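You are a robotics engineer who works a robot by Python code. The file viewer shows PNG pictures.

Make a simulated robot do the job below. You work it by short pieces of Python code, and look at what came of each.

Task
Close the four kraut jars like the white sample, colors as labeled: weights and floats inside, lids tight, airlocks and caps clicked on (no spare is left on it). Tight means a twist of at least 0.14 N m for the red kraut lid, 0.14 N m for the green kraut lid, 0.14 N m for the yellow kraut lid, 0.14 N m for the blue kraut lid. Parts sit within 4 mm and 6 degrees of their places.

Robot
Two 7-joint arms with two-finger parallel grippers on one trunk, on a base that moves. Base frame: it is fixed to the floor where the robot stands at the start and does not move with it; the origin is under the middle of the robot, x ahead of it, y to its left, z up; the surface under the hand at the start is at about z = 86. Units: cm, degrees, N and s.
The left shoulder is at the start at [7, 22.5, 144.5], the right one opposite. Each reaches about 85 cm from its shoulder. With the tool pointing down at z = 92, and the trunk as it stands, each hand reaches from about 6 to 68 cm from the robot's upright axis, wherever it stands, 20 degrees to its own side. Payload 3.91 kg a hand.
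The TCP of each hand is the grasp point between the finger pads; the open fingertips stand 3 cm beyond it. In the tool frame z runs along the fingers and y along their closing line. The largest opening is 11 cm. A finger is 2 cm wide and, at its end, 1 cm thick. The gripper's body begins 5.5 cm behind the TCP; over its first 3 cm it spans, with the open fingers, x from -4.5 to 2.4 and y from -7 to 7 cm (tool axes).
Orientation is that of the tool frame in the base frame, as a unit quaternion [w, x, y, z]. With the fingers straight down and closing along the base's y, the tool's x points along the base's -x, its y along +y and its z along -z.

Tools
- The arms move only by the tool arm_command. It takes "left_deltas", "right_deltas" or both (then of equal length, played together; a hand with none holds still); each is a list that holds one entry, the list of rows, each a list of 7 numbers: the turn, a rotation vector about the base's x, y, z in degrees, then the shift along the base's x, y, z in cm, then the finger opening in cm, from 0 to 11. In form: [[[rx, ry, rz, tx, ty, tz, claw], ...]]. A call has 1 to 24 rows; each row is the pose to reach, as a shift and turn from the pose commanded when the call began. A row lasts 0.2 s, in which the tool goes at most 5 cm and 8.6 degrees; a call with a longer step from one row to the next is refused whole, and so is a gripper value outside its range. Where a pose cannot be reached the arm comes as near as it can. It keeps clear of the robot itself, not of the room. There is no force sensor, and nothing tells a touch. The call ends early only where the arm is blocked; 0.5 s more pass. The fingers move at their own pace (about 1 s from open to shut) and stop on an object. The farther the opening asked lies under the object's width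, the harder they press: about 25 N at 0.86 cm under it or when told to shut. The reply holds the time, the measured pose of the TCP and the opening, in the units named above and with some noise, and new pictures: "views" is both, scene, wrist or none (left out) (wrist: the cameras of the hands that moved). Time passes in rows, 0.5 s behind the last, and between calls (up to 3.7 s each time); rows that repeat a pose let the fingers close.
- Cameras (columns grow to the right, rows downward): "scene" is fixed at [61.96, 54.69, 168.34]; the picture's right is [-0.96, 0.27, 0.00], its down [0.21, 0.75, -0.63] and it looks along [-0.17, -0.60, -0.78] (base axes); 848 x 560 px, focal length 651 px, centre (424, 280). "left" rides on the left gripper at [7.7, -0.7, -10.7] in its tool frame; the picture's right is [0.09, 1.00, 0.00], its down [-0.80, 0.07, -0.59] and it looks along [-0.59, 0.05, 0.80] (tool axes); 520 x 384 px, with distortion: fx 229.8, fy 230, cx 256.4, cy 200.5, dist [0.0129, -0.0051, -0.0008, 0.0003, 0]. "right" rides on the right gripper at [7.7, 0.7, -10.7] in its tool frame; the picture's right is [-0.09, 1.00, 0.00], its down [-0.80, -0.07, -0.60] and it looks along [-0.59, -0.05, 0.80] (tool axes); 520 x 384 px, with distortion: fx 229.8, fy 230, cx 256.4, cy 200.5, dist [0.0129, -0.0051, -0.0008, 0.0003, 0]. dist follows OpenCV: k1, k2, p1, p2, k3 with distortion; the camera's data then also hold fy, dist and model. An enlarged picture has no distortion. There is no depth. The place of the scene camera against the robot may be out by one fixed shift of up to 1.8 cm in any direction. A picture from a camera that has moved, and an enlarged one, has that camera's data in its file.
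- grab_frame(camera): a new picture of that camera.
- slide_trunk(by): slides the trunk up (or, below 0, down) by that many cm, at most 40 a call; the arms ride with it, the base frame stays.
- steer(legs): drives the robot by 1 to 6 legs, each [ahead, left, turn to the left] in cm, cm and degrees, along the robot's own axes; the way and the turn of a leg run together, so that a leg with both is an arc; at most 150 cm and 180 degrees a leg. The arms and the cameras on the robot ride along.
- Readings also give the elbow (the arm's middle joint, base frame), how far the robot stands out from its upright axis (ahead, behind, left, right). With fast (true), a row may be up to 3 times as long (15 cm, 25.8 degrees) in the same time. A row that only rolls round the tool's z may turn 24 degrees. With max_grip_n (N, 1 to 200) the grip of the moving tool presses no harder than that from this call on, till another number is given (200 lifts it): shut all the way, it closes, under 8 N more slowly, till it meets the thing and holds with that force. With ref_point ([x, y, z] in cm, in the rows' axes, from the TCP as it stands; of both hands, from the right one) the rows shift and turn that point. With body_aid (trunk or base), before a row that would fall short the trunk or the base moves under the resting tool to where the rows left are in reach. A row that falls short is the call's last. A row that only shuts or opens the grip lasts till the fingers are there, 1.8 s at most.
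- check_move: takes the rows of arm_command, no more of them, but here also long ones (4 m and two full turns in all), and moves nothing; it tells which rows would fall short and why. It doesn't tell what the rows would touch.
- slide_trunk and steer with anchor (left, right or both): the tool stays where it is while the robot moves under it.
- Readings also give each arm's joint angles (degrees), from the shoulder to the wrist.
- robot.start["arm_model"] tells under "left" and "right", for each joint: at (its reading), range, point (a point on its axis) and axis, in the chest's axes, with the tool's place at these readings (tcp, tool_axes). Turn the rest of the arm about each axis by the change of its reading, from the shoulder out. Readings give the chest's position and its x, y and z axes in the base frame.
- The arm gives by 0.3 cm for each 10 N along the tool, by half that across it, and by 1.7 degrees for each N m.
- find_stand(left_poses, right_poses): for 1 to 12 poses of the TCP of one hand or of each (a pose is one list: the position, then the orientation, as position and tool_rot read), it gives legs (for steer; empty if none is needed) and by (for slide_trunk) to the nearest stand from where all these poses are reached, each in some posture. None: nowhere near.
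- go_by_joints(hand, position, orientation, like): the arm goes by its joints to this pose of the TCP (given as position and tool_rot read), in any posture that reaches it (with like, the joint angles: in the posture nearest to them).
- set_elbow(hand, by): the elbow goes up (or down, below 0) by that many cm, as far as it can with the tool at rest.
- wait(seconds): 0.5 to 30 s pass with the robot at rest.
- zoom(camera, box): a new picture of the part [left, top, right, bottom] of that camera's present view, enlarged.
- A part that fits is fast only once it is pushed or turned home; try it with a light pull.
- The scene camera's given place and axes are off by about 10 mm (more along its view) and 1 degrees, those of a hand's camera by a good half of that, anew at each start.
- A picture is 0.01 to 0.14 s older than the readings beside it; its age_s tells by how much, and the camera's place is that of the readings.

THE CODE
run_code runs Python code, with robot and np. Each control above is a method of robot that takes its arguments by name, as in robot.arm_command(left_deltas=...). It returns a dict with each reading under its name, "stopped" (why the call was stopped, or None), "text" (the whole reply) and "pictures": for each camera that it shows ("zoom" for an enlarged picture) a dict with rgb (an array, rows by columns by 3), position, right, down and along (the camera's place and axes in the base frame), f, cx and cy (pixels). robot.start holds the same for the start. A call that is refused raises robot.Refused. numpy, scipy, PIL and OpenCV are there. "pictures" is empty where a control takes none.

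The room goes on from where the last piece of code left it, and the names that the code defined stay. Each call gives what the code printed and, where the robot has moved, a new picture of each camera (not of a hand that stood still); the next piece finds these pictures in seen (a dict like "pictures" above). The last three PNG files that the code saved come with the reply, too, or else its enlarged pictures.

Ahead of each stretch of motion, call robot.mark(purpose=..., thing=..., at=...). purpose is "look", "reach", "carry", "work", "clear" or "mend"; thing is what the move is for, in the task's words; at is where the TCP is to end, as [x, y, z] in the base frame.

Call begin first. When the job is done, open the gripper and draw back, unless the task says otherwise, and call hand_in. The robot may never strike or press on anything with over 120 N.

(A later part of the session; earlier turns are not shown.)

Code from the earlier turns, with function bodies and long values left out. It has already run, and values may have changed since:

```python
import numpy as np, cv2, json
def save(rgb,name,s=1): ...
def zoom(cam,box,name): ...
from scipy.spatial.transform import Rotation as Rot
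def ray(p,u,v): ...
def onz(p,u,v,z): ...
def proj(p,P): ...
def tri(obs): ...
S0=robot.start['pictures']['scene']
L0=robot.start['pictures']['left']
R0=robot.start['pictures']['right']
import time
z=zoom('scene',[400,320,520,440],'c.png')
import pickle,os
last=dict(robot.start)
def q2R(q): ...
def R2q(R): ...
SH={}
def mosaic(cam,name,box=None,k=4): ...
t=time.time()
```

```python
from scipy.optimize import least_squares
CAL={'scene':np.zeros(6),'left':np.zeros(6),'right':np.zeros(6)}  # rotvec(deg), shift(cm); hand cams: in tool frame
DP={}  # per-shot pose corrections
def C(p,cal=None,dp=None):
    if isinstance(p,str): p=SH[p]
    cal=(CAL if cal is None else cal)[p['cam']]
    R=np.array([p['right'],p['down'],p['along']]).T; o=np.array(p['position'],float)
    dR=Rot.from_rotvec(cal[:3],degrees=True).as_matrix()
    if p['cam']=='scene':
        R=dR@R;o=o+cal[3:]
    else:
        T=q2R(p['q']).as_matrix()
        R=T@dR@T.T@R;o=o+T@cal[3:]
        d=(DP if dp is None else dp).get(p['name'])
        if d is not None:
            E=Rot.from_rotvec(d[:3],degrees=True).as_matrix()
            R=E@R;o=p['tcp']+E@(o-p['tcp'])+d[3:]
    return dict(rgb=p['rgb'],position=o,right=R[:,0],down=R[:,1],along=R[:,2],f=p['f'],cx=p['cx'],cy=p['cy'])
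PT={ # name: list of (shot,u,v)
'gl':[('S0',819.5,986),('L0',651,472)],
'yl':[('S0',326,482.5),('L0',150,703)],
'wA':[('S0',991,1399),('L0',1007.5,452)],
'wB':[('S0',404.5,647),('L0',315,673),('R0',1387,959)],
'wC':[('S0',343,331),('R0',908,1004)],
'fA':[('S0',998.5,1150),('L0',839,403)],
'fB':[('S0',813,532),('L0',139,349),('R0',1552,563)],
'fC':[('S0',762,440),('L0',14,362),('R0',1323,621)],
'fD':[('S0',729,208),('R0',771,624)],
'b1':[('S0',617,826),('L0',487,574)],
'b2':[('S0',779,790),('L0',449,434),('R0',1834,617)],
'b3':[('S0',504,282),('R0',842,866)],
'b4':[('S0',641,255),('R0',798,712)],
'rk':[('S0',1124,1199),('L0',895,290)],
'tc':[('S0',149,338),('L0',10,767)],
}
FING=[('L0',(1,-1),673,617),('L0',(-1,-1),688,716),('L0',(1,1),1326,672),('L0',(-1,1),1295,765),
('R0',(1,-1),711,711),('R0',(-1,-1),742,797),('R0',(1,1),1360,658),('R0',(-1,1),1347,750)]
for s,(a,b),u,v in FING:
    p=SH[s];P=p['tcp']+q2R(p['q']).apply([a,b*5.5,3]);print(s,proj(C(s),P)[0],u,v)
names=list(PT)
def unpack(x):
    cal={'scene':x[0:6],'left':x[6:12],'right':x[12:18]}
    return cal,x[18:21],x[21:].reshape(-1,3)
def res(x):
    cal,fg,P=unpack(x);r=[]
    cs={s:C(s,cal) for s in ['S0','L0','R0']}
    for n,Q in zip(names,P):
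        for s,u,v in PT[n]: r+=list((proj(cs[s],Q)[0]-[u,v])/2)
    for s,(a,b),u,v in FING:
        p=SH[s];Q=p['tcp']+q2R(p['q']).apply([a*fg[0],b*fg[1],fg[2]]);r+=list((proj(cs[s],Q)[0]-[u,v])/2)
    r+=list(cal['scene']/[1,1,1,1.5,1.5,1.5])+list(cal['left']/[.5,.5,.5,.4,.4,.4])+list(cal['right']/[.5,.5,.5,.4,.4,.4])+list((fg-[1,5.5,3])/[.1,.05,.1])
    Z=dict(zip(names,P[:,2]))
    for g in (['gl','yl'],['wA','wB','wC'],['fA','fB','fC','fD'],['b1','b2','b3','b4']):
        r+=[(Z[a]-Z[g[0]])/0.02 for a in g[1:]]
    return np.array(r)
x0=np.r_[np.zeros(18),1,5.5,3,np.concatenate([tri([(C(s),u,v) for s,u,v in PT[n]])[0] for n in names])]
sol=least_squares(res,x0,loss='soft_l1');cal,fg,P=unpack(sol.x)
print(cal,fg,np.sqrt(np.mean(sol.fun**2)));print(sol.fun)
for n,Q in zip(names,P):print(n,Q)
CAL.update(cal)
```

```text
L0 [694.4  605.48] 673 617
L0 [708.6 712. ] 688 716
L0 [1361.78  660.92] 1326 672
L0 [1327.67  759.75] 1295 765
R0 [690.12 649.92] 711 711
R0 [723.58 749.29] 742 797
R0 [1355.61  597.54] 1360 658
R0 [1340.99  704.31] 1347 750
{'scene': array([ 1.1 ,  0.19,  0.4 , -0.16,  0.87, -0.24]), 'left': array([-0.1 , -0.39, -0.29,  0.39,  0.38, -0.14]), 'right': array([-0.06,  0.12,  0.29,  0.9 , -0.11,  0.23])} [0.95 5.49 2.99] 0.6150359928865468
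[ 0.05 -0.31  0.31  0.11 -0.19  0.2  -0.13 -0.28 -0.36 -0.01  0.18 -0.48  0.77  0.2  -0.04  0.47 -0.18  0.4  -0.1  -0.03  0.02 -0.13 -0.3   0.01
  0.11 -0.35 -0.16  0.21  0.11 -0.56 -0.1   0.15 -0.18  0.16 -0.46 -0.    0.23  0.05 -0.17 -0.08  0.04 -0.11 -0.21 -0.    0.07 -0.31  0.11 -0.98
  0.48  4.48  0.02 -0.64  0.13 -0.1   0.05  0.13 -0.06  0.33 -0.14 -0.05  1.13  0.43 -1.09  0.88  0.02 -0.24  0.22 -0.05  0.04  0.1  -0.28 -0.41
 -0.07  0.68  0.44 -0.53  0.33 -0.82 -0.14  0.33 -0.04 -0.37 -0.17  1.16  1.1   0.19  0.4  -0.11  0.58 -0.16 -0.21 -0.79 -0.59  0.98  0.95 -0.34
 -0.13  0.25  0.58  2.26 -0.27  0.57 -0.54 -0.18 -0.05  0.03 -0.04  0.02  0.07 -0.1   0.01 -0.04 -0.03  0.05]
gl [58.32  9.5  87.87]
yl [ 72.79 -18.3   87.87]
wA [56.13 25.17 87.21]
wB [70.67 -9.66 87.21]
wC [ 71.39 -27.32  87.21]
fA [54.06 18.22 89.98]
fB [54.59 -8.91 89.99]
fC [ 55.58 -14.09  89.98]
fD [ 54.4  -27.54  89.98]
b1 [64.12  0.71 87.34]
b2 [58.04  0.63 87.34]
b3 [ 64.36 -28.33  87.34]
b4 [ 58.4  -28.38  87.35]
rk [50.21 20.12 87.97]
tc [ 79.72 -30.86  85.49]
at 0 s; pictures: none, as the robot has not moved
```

```python
from scipy.ndimage import map_coordinates,gaussian_filter
PT['b2']=[('S0',779,790),('L0',449,443),('R0',1834,617)]
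def circ(c,r,n=90,a0=0,a1=360):
    a=np.radians(np.linspace(a0,a1,n,endpoint=False));return np.c_[c[0]+r*np.cos(a),c[1]+r*np.sin(a),np.full(n,c[2])]
def crop(s,box,name,k=2,draw=None,pts=None,grid=True):
    c=C(s);x0,y0,x1,y1=[int(b) for b in box]
    H,W=c['rgb'].shape[:2];x0=max(x0,0);y0=max(y0,0);x1=min(x1,W);y1=min(y1,H)
    im=cv2.resize(c['rgb'][y0:y1,x0:x1],None,fx=k,fy=k,interpolation=cv2.INTER_CUBIC).copy()
    f=lambda uv:((np.array(uv)-[x0,y0]+0.5)*k-0.5)
    cols=[(255,0,0),(0,255,255),(255,0,255),(0,255,0),(0,0,255),(255,255,0)]
    for i,Pl in enumerate(draw or []):
        for q in f(proj(c,Pl)):
            if np.all(np.abs(q)<1e4): cv2.circle(im,(int(q[0]*16),int(q[1]*16)),16,cols[i%6],-1,cv2.LINE_AA,4)
    if pts is not None:
        for q in f(pts): cv2.circle(im,(int(q[0]*16),int(q[1]*16)),20,(0,255,0),-1,cv2.LINE_AA,4)
    if grid:
        st=50 if k>=1.5 else 100
        for u in range((x0//st+1)*st,x1,st):
            X=int((u-x0+0.5)*k);cv2.line(im,(X,0),(X,8),(255,255,255),1);cv2.putText(im,str(u),(X-14,20),0,0.4,(255,255,255),1)
        for v in range((y0//st+1)*st,y1,st):
            Y=int((v-y0+0.5)*k);cv2.line(im,(0,Y),(8,Y),(255,255,255),1);cv2.putText(im,str(v),(10,Y+4),0,0.4,(255,255,255),1)
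    if name: save(im,name)
    return im
def fitc(obs,x0,fix={}):
    # obs: list of (shot, Nx2 px). x=(x,y,z,r)
    free=[i for i in range(4) if i not in fix];x0=np.array(x0,float)
    for i,v in fix.items(): x0[i]=v
    cs=[(C(s),np.array(U,float)) for s,U in obs]
    def rs(y):
        x=x0.copy();x[free]=y
        return np.concatenate([cres(c,U,x) for c,U in cs])
    so=least_squares(rs,x0[free],loss='soft_l1');x=x0.copy();x[free]=so.x
    return x,float(np.sqrt(np.mean(so.fun**2)))
def cres(c,U,x):
    d=c['along']+np.outer((U[:,0]-c['cx'])/c['f'],c['right'])+np.outer((U[:,1]-c['cy'])/c['f'],c['down'])
    P=c['position']+d*((x[2]-c['position'][2])/d[:,2])[:,None]
    v=P[:,:2]-x[:2];n=v/np.linalg.norm(v,axis=1)[:,None]
    Q=np.c_[x[:2]+n*x[3],np.full(len(U),x[2])];q=proj(c,Q)
    t=proj(c,Q+0.01*np.c_[-n[:,1],n[:,0],np.zeros(len(U))])-q;t/=np.linalg.norm(t,axis=1)[:,None]
    return (U-q)[:,0]*t[:,1]-(U-q)[:,1]*t[:,0]
print('sample cap',fitc([('S0',[(1373,1172),(1451,1099),(1531,1175),(1452,1246),(1395,1120),(1508,1226)]),('L0',[(1154,170),(1262,40),(1348,145),(1238,278),(1185,80),(1318,235)])],[45,29,107,2.2]))
crop('L0',[0,0,900,320],'a.png',1.5);crop('L0',[980,0,1400,360],'b.png',2);crop('S0',[1200,1080,1620,1620],'c.png',2)
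```

```text
sample cap (array([ 44.5 ,  29.56, 106.03,   2.03]), 1.1986265739899669)
at 0 s; pictures: a.png, b.png, c.png
```

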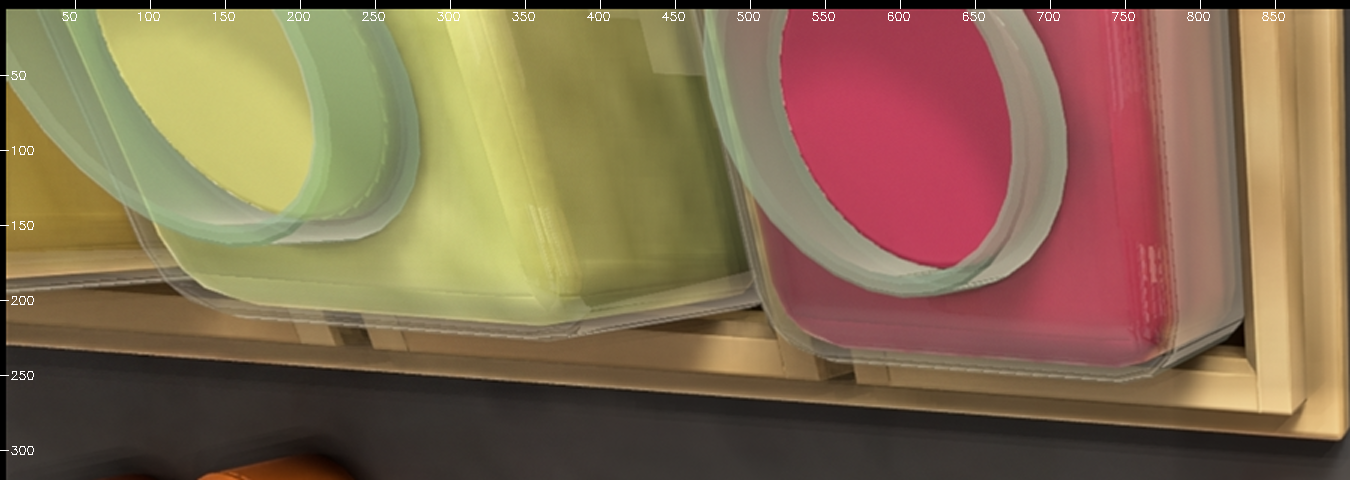

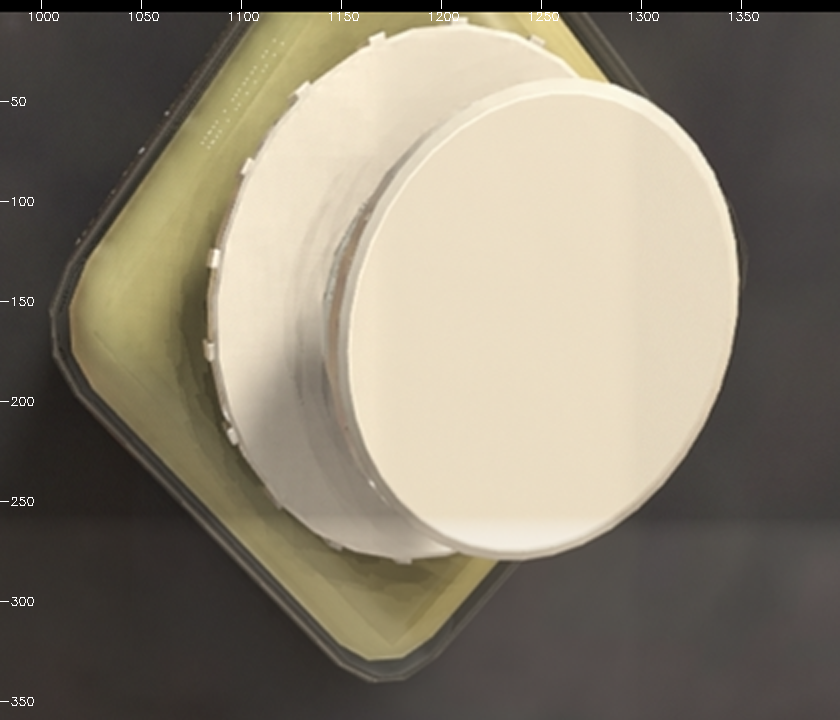

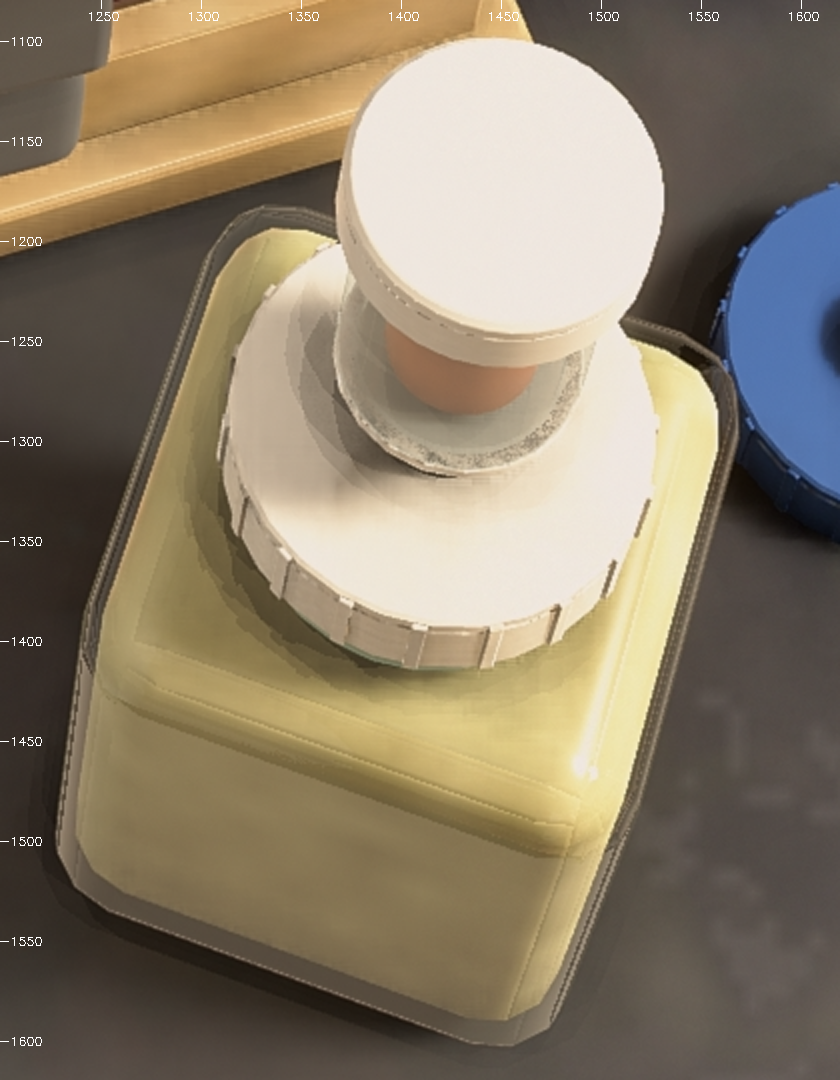

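```python
def T2(*o): return tri([(C(s),u,v) for s,u,v in o])
print('sample lid',fitc([('S0',[(1313,1290),(1345,1357),(1410,1392),(1477,1382),(1523,1330),(1335,1228)]),('L0',[(1088,150),(1106,85),(1168,22),(1210,12),(1097,215),(1150,270),(1185,279)])],[44.5,29.5,100,3.1]))
print('corner1',T2(('S0',1245,1400),('L0',1170,338)),'corner2',T2(('S0',1325,1187),('L0',1007,160)))
for u,v in [(1232,1512),(1465,1600)]: print(onz(C('S0'),u,v,85.5))
for u,v in [(1245,1400),(1325,1187),(1565,1270),(1505,1500)]: print(onz(C('S0'),u,v,96))
print('red rim outer',fitc([('L0',[(471,20),(480,80),(510,143),(555,185),(605,198),(650,187)]),('S0',[(1336,800),(1330,770)])],[44,13,99,2.8],{3:2.8}))
print('red kraut',fitc([('L0',[(520,40),(527,85),(556,137),(600,172),(635,178)])],[44,13,97,2.4],{3:2.4}))
print('J4 rim outer',fitc([('R0',[(712,80),(735,225),(800,335),(900,405),(1010,427),(1120,393),(1215,305),(1270,190),(1283,80)])],[44,-20,102,2.8],{3:2.8}))
print('J4 inner',fitc([('R0',[(795,100),(808,190),(860,295),(940,348),(1005,357),(1100,322),(1180,230),(1210,110)])],[44,-20,100,2.4],{3:2.4}))
print('J2 rim outer',fitc([('L0',[(10,55),(40,100),(90,140),(150,162),(185,160)])],[44,2,102,2.8],{3:2.8}))
AM=robot.start['arm_model']
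def fk(hand,q,chest=None,pts=False):
    m=AM[hand];R=np.eye(3);t=np.zeros(3);J=[];
    for i in range(7):
        a=np.array(m['axis'][i],float);a/=np.linalg.norm(a);p=np.array(m['point'][i],float)
        J.append((R@p+t,R@a))
        Ri=Rot.from_rotvec(a*np.radians(q[i]-m['at'][i])).as_matrix()
        t=R@(p-Ri@p)+t;R=R@Ri
    ch=np.array(last['chest position']) if chest is None else np.array(chest)
    P=R@np.array(m['tcp'])+t+ch;Rt=R@np.array(m['tool_axes']).T
    return (P,Rt,[(p+ch,a) for p,a in J]) if pts else (P,Rt)
def Ryaw(psi): return Rot.from_euler('z',psi,degrees=True)*q2R([0,0,1,0])
def ik(hand,P,R,q0,chest=None,n=60):
    q=np.array(q0,float);lo,hi=np.array(AM[hand]['range']).T;Rm=R.as_matrix()
    for it in range(n):
        p,Rt,J=fk(hand,q,chest,True)
        e=np.r_[np.array(P)-p,20*Rot.from_matrix(Rm@Rt.T).as_rotvec()]
        if np.linalg.norm(e)<1e-3:break
        Jm=np.array([np.r_[np.cross(a,p-o),20*a] for o,a in J]).T
        w=np.ones(7)
        for _ in range(3):
            Jw=Jm*w;dq=w*np.degrees(Jw.T@np.linalg.solve(Jw@Jw.T+0.5*np.eye(6),e))
            bad=((q<=lo+1e-6)&(dq<0))|((q>=hi-1e-6)&(dq>0))
            if not bad.any():break
            w[bad]=0
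        dq*=min(1,10/max(1e-9,np.abs(dq).max()));q=np.clip(q+dq,lo,hi)
    return q,np.linalg.norm(e)
print(fk('left',last['left_joint angles']))
r=robot.check_move(left_deltas=[[[0,0,-50,4,0,-14,3],[0,0,-50,4,0,-29,3]]]);print(r['text'])
r=robot.check_move(right_deltas=[[[0,0,0,0,0,10,3],[0,0,0,-20,10,10,3],[0,0,0,-20,10,-10,3]]]);print(r['text'])
r=robot.check_move(right_deltas=[[[0,0,0,0,0,5,3],[0,0,0,18,3,0,3],[0,0,0,18,3,-10,3]]]);print(r['text'])
```

```text
sample lid (array([44.52, 29.58, 98.51,  2.98]), 0.7811118222393391)
corner1 (array([49.65, 30.19, 95.31]), [0.04, 0.04]) corner2 (array([45.27, 24.36, 94.88]), [0.01, 0.01])
[49.54 30.09 85.5 ]
[43.39 34.59 85.5 ]
[49.8  30.41 96.  ]
[45.53 24.84 96.  ]
[39.59 29.18 96.  ]
[43.71 35.01 96.  ]
red rim outer (array([44.26, 13.18, 98.51,  2.8 ]), 3.5545212120495924)
red kraut (array([44.32, 13.01, 96.13,  2.4 ]), 0.2724594387087659)
J4 rim outer (array([ 45.22, -20.73,  99.48,   2.8 ]), 2.8431395090215124)
J4 inner (array([ 45.26, -20.73,  97.39,   2.4 ]), 3.022560054042372)
J2 rim outer (array([44.82, -0.56, 96.54,  2.8 ]), 1.2842367309540628)
(array([ 51.97,  25.04, 118.5 ]), array([[-1.,  0.,  0.],
       [ 0.,  1., -0.],
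       [-0., -0., -1.]]))
every row is in reach
right hand would fall short: row 1, 2, 3 (row 1: the arm would meet the robot's body; short by 6.9 cm and 0.0 degrees; another posture of the arm reaches the last pose; with body_aid the robot looks for a place from which the rows are in reach)
right hand would fall short: row 1, 2, 3 (row 1: the arm would meet the robot's body; short by 1.9 cm and 0.0 degrees; the last pose is in reach with the trunk moved by -25.0 cm; with body_aid the robot looks for a place from which the rows are in reach)
at 0 s; pictures: scene
```

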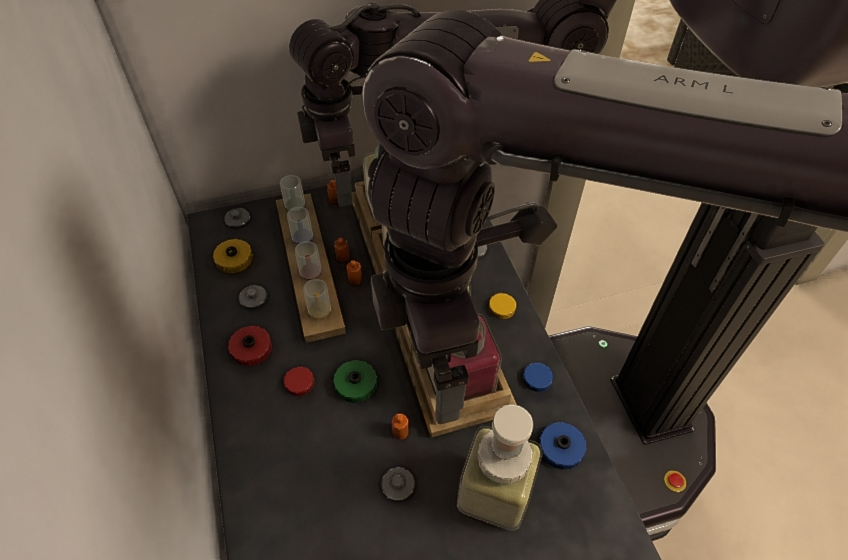

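```python
mosaic('scene','S0f',k=2)
def rect(s,fn,us,vs):
    c=C(s);U,V=np.meshgrid(us,vs);P=fn(U.ravel(),V.ravel());uv=proj(c,P).astype(np.float32)
    return cv2.remap(c['rgb'],uv[:,0].reshape(U.shape),uv[:,1].reshape(U.shape),cv2.INTER_LINEAR)
def enh(im):
    g=cv2.cvtColor(im,cv2.COLOR_RGB2GRAY).astype(np.float32);m=(g>3).astype(np.float32)
    l=np.log(g+5);b=gaussian_filter(l*m,25)/np.maximum(gaussian_filter(m,25),1e-3)
    return (128+1200*gaussian_filter((l-b)*m,1.5)).clip(0,255).astype(np.uint8)
rows=[]
for yw in (-32,-35,-39):
    fn=lambda u,v:np.c_[u,np.full(len(u),yw),v]
    rows.append(np.hstack([enh(rect(s,fn,np.arange(85,40,-0.1),np.arange(115,80,-0.1))) for s in('S0f','R0')]))
save(np.vstack(rows),'a.png');save(SH['S0f']['rgb'],'b.png')
```

```text
at 0 s; pictures: a.png, b.png
```

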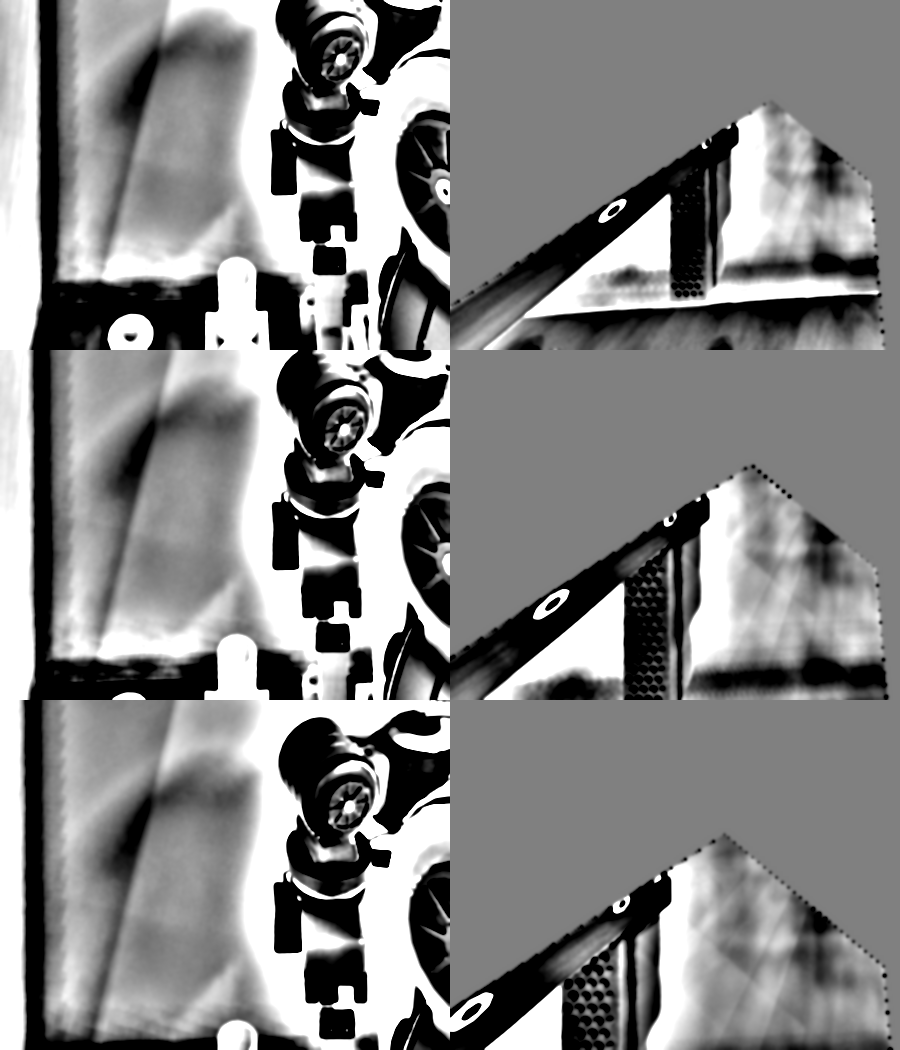

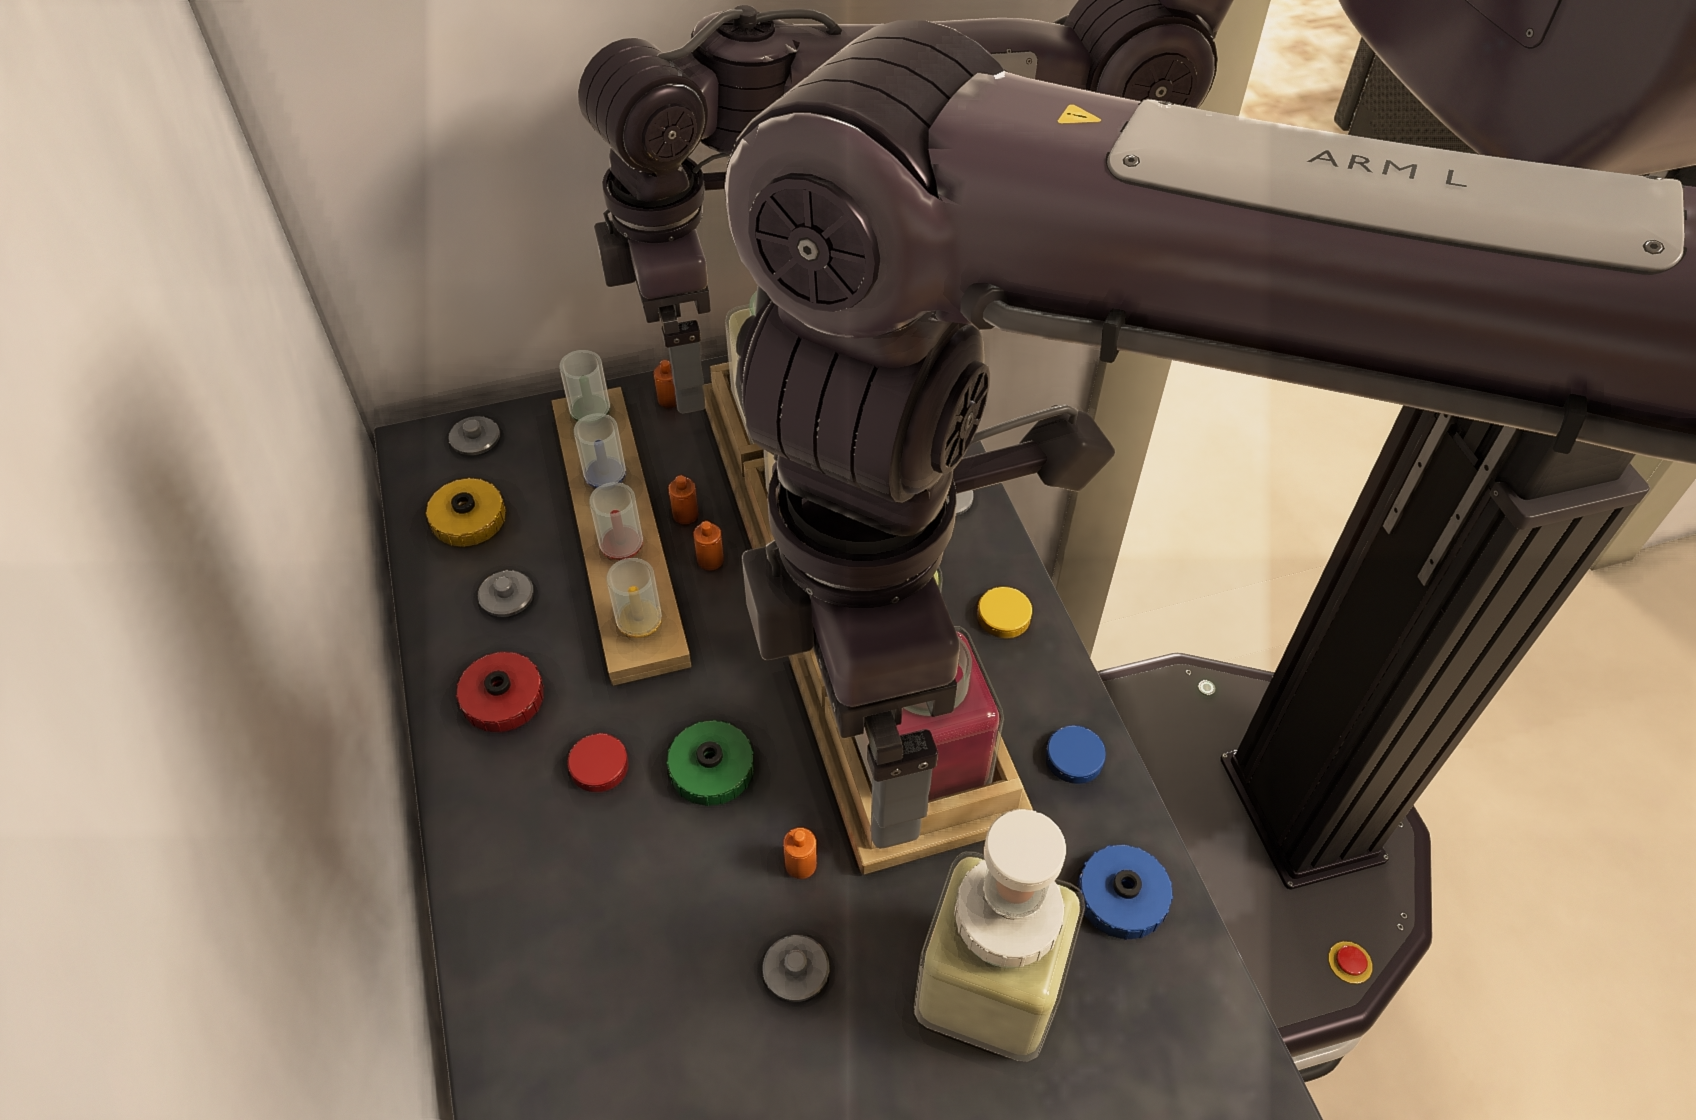

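```python
crop('S0f',[1500,420,1696,640],'a.png',4)
c=C('S0f')
for u,v in [(1598,568),(1640,555),(1690,537)]: print('floor',onz(c,u,v,0))
def ony(c,u,v,y):
    o,d=ray(c,u,v);return o+d*(y-o[1])/d[1]
for y in(-32,-35): print([ony(c,u,v,y) for u,v in[(1057,580),(1102,370),(1097,650),(1170,365),(195,0),(375,440)]])
print('table end',[onz(C('R0'),u,v,85.5) for u,v in[(455,8),(600,400),(835,1035)]])
print('table front',[onz(C('S0'),u,v,85.5) for u,v in[(1365,365),(1600,835),(1990,1610)]])
print('table back',[onz(C('S0'),u,v,85.5) for u,v in[(149,338),(220,1000),(307,1715)]])
def manifold(hand,P,R,chest=None):
    out=[];rng=np.random.default_rng(0);lo,hi=np.array(AM[hand]['range']).T
    for i in range(60):
        q0=rng.uniform(lo,hi)*0.7;q0[3]=abs(q0[3])+10;q0[6]=0
        q,e=ik(hand,P,R,q0,chest)
        if e<0.02:
            el=fk(hand,q,chest,True)[2][3][0];out.append((q,el))
    out.sort(key=lambda a:a[1][1])
    return out
for q,el in manifold('right',[45,-20.7,112],Ryaw(0))[::2]: print(np.round(q),el)
```

```text
floor [-92.7  -36.37   0.  ]
floor [-101.08  -36.9     0.  ]
floor [-111.6   -38.01    0.  ]
[array([  9.05, -32.  ,  37.65]), array([  9.3 , -32.  ,  73.88]), array([  0.38, -32.  ,  18.56]), array([  1.37, -32.  ,  72.63]), array([ 80.39, -32.  , 124.01]), array([ 80.28, -32.  ,  83.02])]
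[array([  7.24, -35.  ,  33.18]), array([  7.5 , -35.  ,  70.65]), array([ -1.72, -35.  ,  13.44]), array([ -0.7 , -35.  ,  69.36]), array([ 81.03, -35.  , 122.5 ]), array([ 80.91, -35.  ,  80.11])]
table end [array([ 42.13, -32.07,  85.5 ]), array([ 49.84, -31.86,  85.5 ]), array([ 74.91, -31.18,  85.5 ])]
table front [array([ 29.23, -15.57,  85.5 ]), array([28.62,  9.55, 85.5 ]), array([27.81, 39.19, 85.5 ])]
table back [array([ 79.73, -30.83,  85.5 ]), array([79.01,  3.08, 85.5 ]), array([78.18, 28.52, 85.5 ])]
[ 82.  48. -92. 104. -84.  -7. 146.] [ 28.32 -43.63 141.64]
[ 83.  48. -93. 104. -84.  -6. 146.] [ 28.35 -43.62 141.87]
[ 84.  48. -94. 104. -83.  -6. 146.] [ 28.39 -43.62 142.08]
[ 84.  48. -94. 104. -83.  -6. 146.] [ 28.41 -43.61 142.27]
[  94.   47. -107.  105.  -76.   -1.  148.] [ 28.88 -43.23 145.44]
[ 108.   42. -126.  108.  -64.    6.  153.] [ 29.56 -41.52 150.7 ]
[-66. 142.  46. 108. -57.   9. 155.] [ 29.83 -40.17 153.21]
[-66. 142.  46. 108. -57.   9. 155.] [ 29.83 -40.17 153.21]
[-66. 142.  46. 108. -57.   9. 155.] [ 29.83 -40.17 153.21]
[-65. 142.  44. 109. -56.  10. 156.] [ 29.89 -39.83 153.74]
[-62. 145.  39. 109. -52.  12. 158.] [ 30.02 -38.72 155.27]
at 0 s; pictures: a.png
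```

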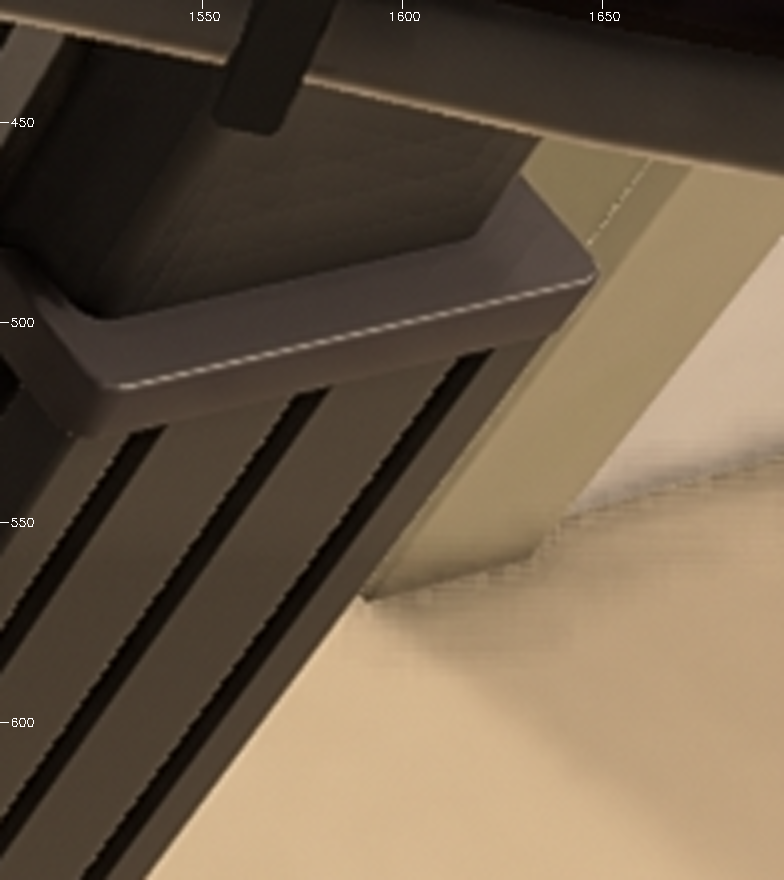

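```python
from scipy.spatial.transform import Slerp
cmd={h:[np.array(last[h+'_position'],float),q2R(last[h+'_tool_rot']),11.0] for h in('left','right')}
LOG=[]
def upd(r):
    for k,v in r.items():
        if k!='pictures': last[k]=v
    LOG.append({k:v for k,v in r.items() if k not in('pictures',)})
def meas(h): return np.array(last[h+'_position'],float),q2R(last[h+'_tool_rot'])
def sync(h): cmd[h][0],cmd[h][1]=meas(h)
def plan(h,wps,v=3.5,w=8.0,blend=3.0,acc=1.4,vend=None,start=None):
    """wps: list of (pos,Rot|None,claw|None). Returns list of (pos,Rot,claw) rows along a blended path."""
    s0=cmd[h] if start is None else start
    P=[np.array(s0[0],float)];R=[s0[1]];G=[s0[2]]
    for p,r,g in wps:
        P.append(P[-1] if p is None else np.array(p,float));R.append(R[-1] if r is None else r);G.append(G[-1] if g is None else g)
    n=len(P)-1
    L=np.array([max(np.linalg.norm(P[i+1]-P[i]),np.degrees((R[i+1]*R[i].inv()).magnitude())*v/w,1e-3) for i in range(n)])
    S=np.r_[0,np.cumsum(L)];sl=Slerp(S,Rot.concatenate(R));P=np.array(P)
    lin=lambda s:np.array([np.interp(s,S,P[:,k]) for k in range(3)])
    def pos(s):
        for i in range(1,n):
            b=min(blend,L[i-1]/2,L[i]/2)
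            if abs(s-S[i])<b:
                t=(s-S[i]+b)/(2*b);return (1-t)**2*lin(S[i]-b)+2*t*(1-t)*P[i]+t*t*lin(S[i]+b)
        return lin(s)
    ss=np.linspace(0,S[-1],400);ve=acc*0.5 if vend is None else vend
    vel=np.minimum(v,np.minimum(np.sqrt((acc*0.5)**2+2*acc*ss),np.sqrt(ve**2+2*acc*(S[-1]-ss))))
    tt=np.r_[0,np.cumsum(np.diff(ss)/(0.5*(vel[1:]+vel[:-1])))];N=max(1,int(np.ceil(tt[-1])))
    out=[]
    for k in range(1,N+1):
        s=min(np.interp(k*tt[-1]/N,tt,ss),S[-1]);out.append((pos(s),sl(s),float(np.interp(s,S,G))))
    return out
def torows(h,path):
    p0,R0_,_=cmd[h]
    return [[float(a) for a in (*(r*R0_.inv()).as_rotvec(degrees=True),*(p-p0),g)] for p,r,g in path]
def status(h):
    p,R=meas(h)
    print(h,'t',last['clock'],'pos',p,'err',p-cmd[h][0],'rot err',(R*cmd[h][1].inv()).as_rotvec(degrees=True),'open',last[h+'_opening'],'q',last[h+'_joint angles'],'elbow',last[h+'_elbow'],'chest',last['chest position'])
def check(h,path):
    idx=np.unique(np.linspace(0,len(path)-1,min(24,len(path))).round().astype(int))
    t=robot.check_move(**{h+'_deltas':[torows(h,[path[i] for i in idx])]})['text'];return t
def run(h,path,chk=True,**kw):
    if chk:
        t=check(h,path)
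        if 'every row is in reach' not in t: print('CHECK:',t);raise RuntimeError('not in reach')
    while path:
        k=len(path) if len(path)<=24 else int(np.ceil(len(path)/np.ceil(len(path)/24)))
        part,path=path[:k],path[k:]
        r=robot.arm_command(**{h+'_deltas':[torows(h,part)]},**kw);upd(r)
        cmd[h]=[part[-1][0].copy(),part[-1][1],part[-1][2]]
        if r['stopped']:
            print('STOPPED',r['stopped'],r['text']);status(h);sync(h);raise RuntimeError('stopped')
    status(h);return r
def go(h,wps,chk=True,grip=None,**kw):
    return run(h,plan(h,wps,**kw),chk,**({} if grip is None else {'max_grip_n':grip}))
robot.mark(purpose='reach',thing='weight for the red kraut jar',at=[56.1,25.2,89.4])
r=go('left',[([56.1,25.2,108],Ryaw(20),6),([56.1,25.2,99],Ryaw(20),3.6)])
print(r['text'])
mosaic('left','L1');mosaic('scene','S1',[150,130,650,560])
save(SH['L1']['rgb'][:,:2000],'a.png');save(SH['S1']['rgb'],'b.png')
```

```text
left t 2.8 pos [56.08 25.35 99.  ] err [-0.02  0.15  0.  ] rot err [-0.11 -0.02  0.15] open 3.64 q [81.1, 30.4, -116.1, 63.1, -58.9, 6.1, 146.4] elbow [33.33, 35.78, 139.69] chest [0.26, 0.01, 144.91]
clock: 2.8
left_position: [56.08, 25.35, 99.0]
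left_tool_rot: [0.0, -0.175, 0.985, -0.001]
left_opening: 3.64
left_joint angles: [81.1, 30.4, -116.1, 63.1, -58.9, 6.1, 146.4]
left_elbow: [33.33, 35.78, 139.69]
right_position: [53.7, -21.06, 99.99]
right_tool_rot: [-0.002, 0.001, 1.0, 0.0]
right_opening: 11.01
right_joint angles: [17.6, -1.6, 3.9, 79.2, -22.2, -97.1, 18.8]
right_elbow: [17.75, -21.65, 116.7]
left joints allow a turn about the tool's z of: [330.0, -30.0]
trunk travel left (down, up): [-94.0, 0.0]
robot x, y, heading: [-0.1, -0.25, -0.2]
stands out: [61.1, 26.5, 43.9, 28.2]
chest position: [0.26, 0.01, 144.91]
chest axes: [[1.0, 0.0, -0.0022], [0.0, 1.0, -0.0002], [0.0022, 0.0002, 1.0]]
at 3 s; pictures: scene, left, a.png, b.png
```

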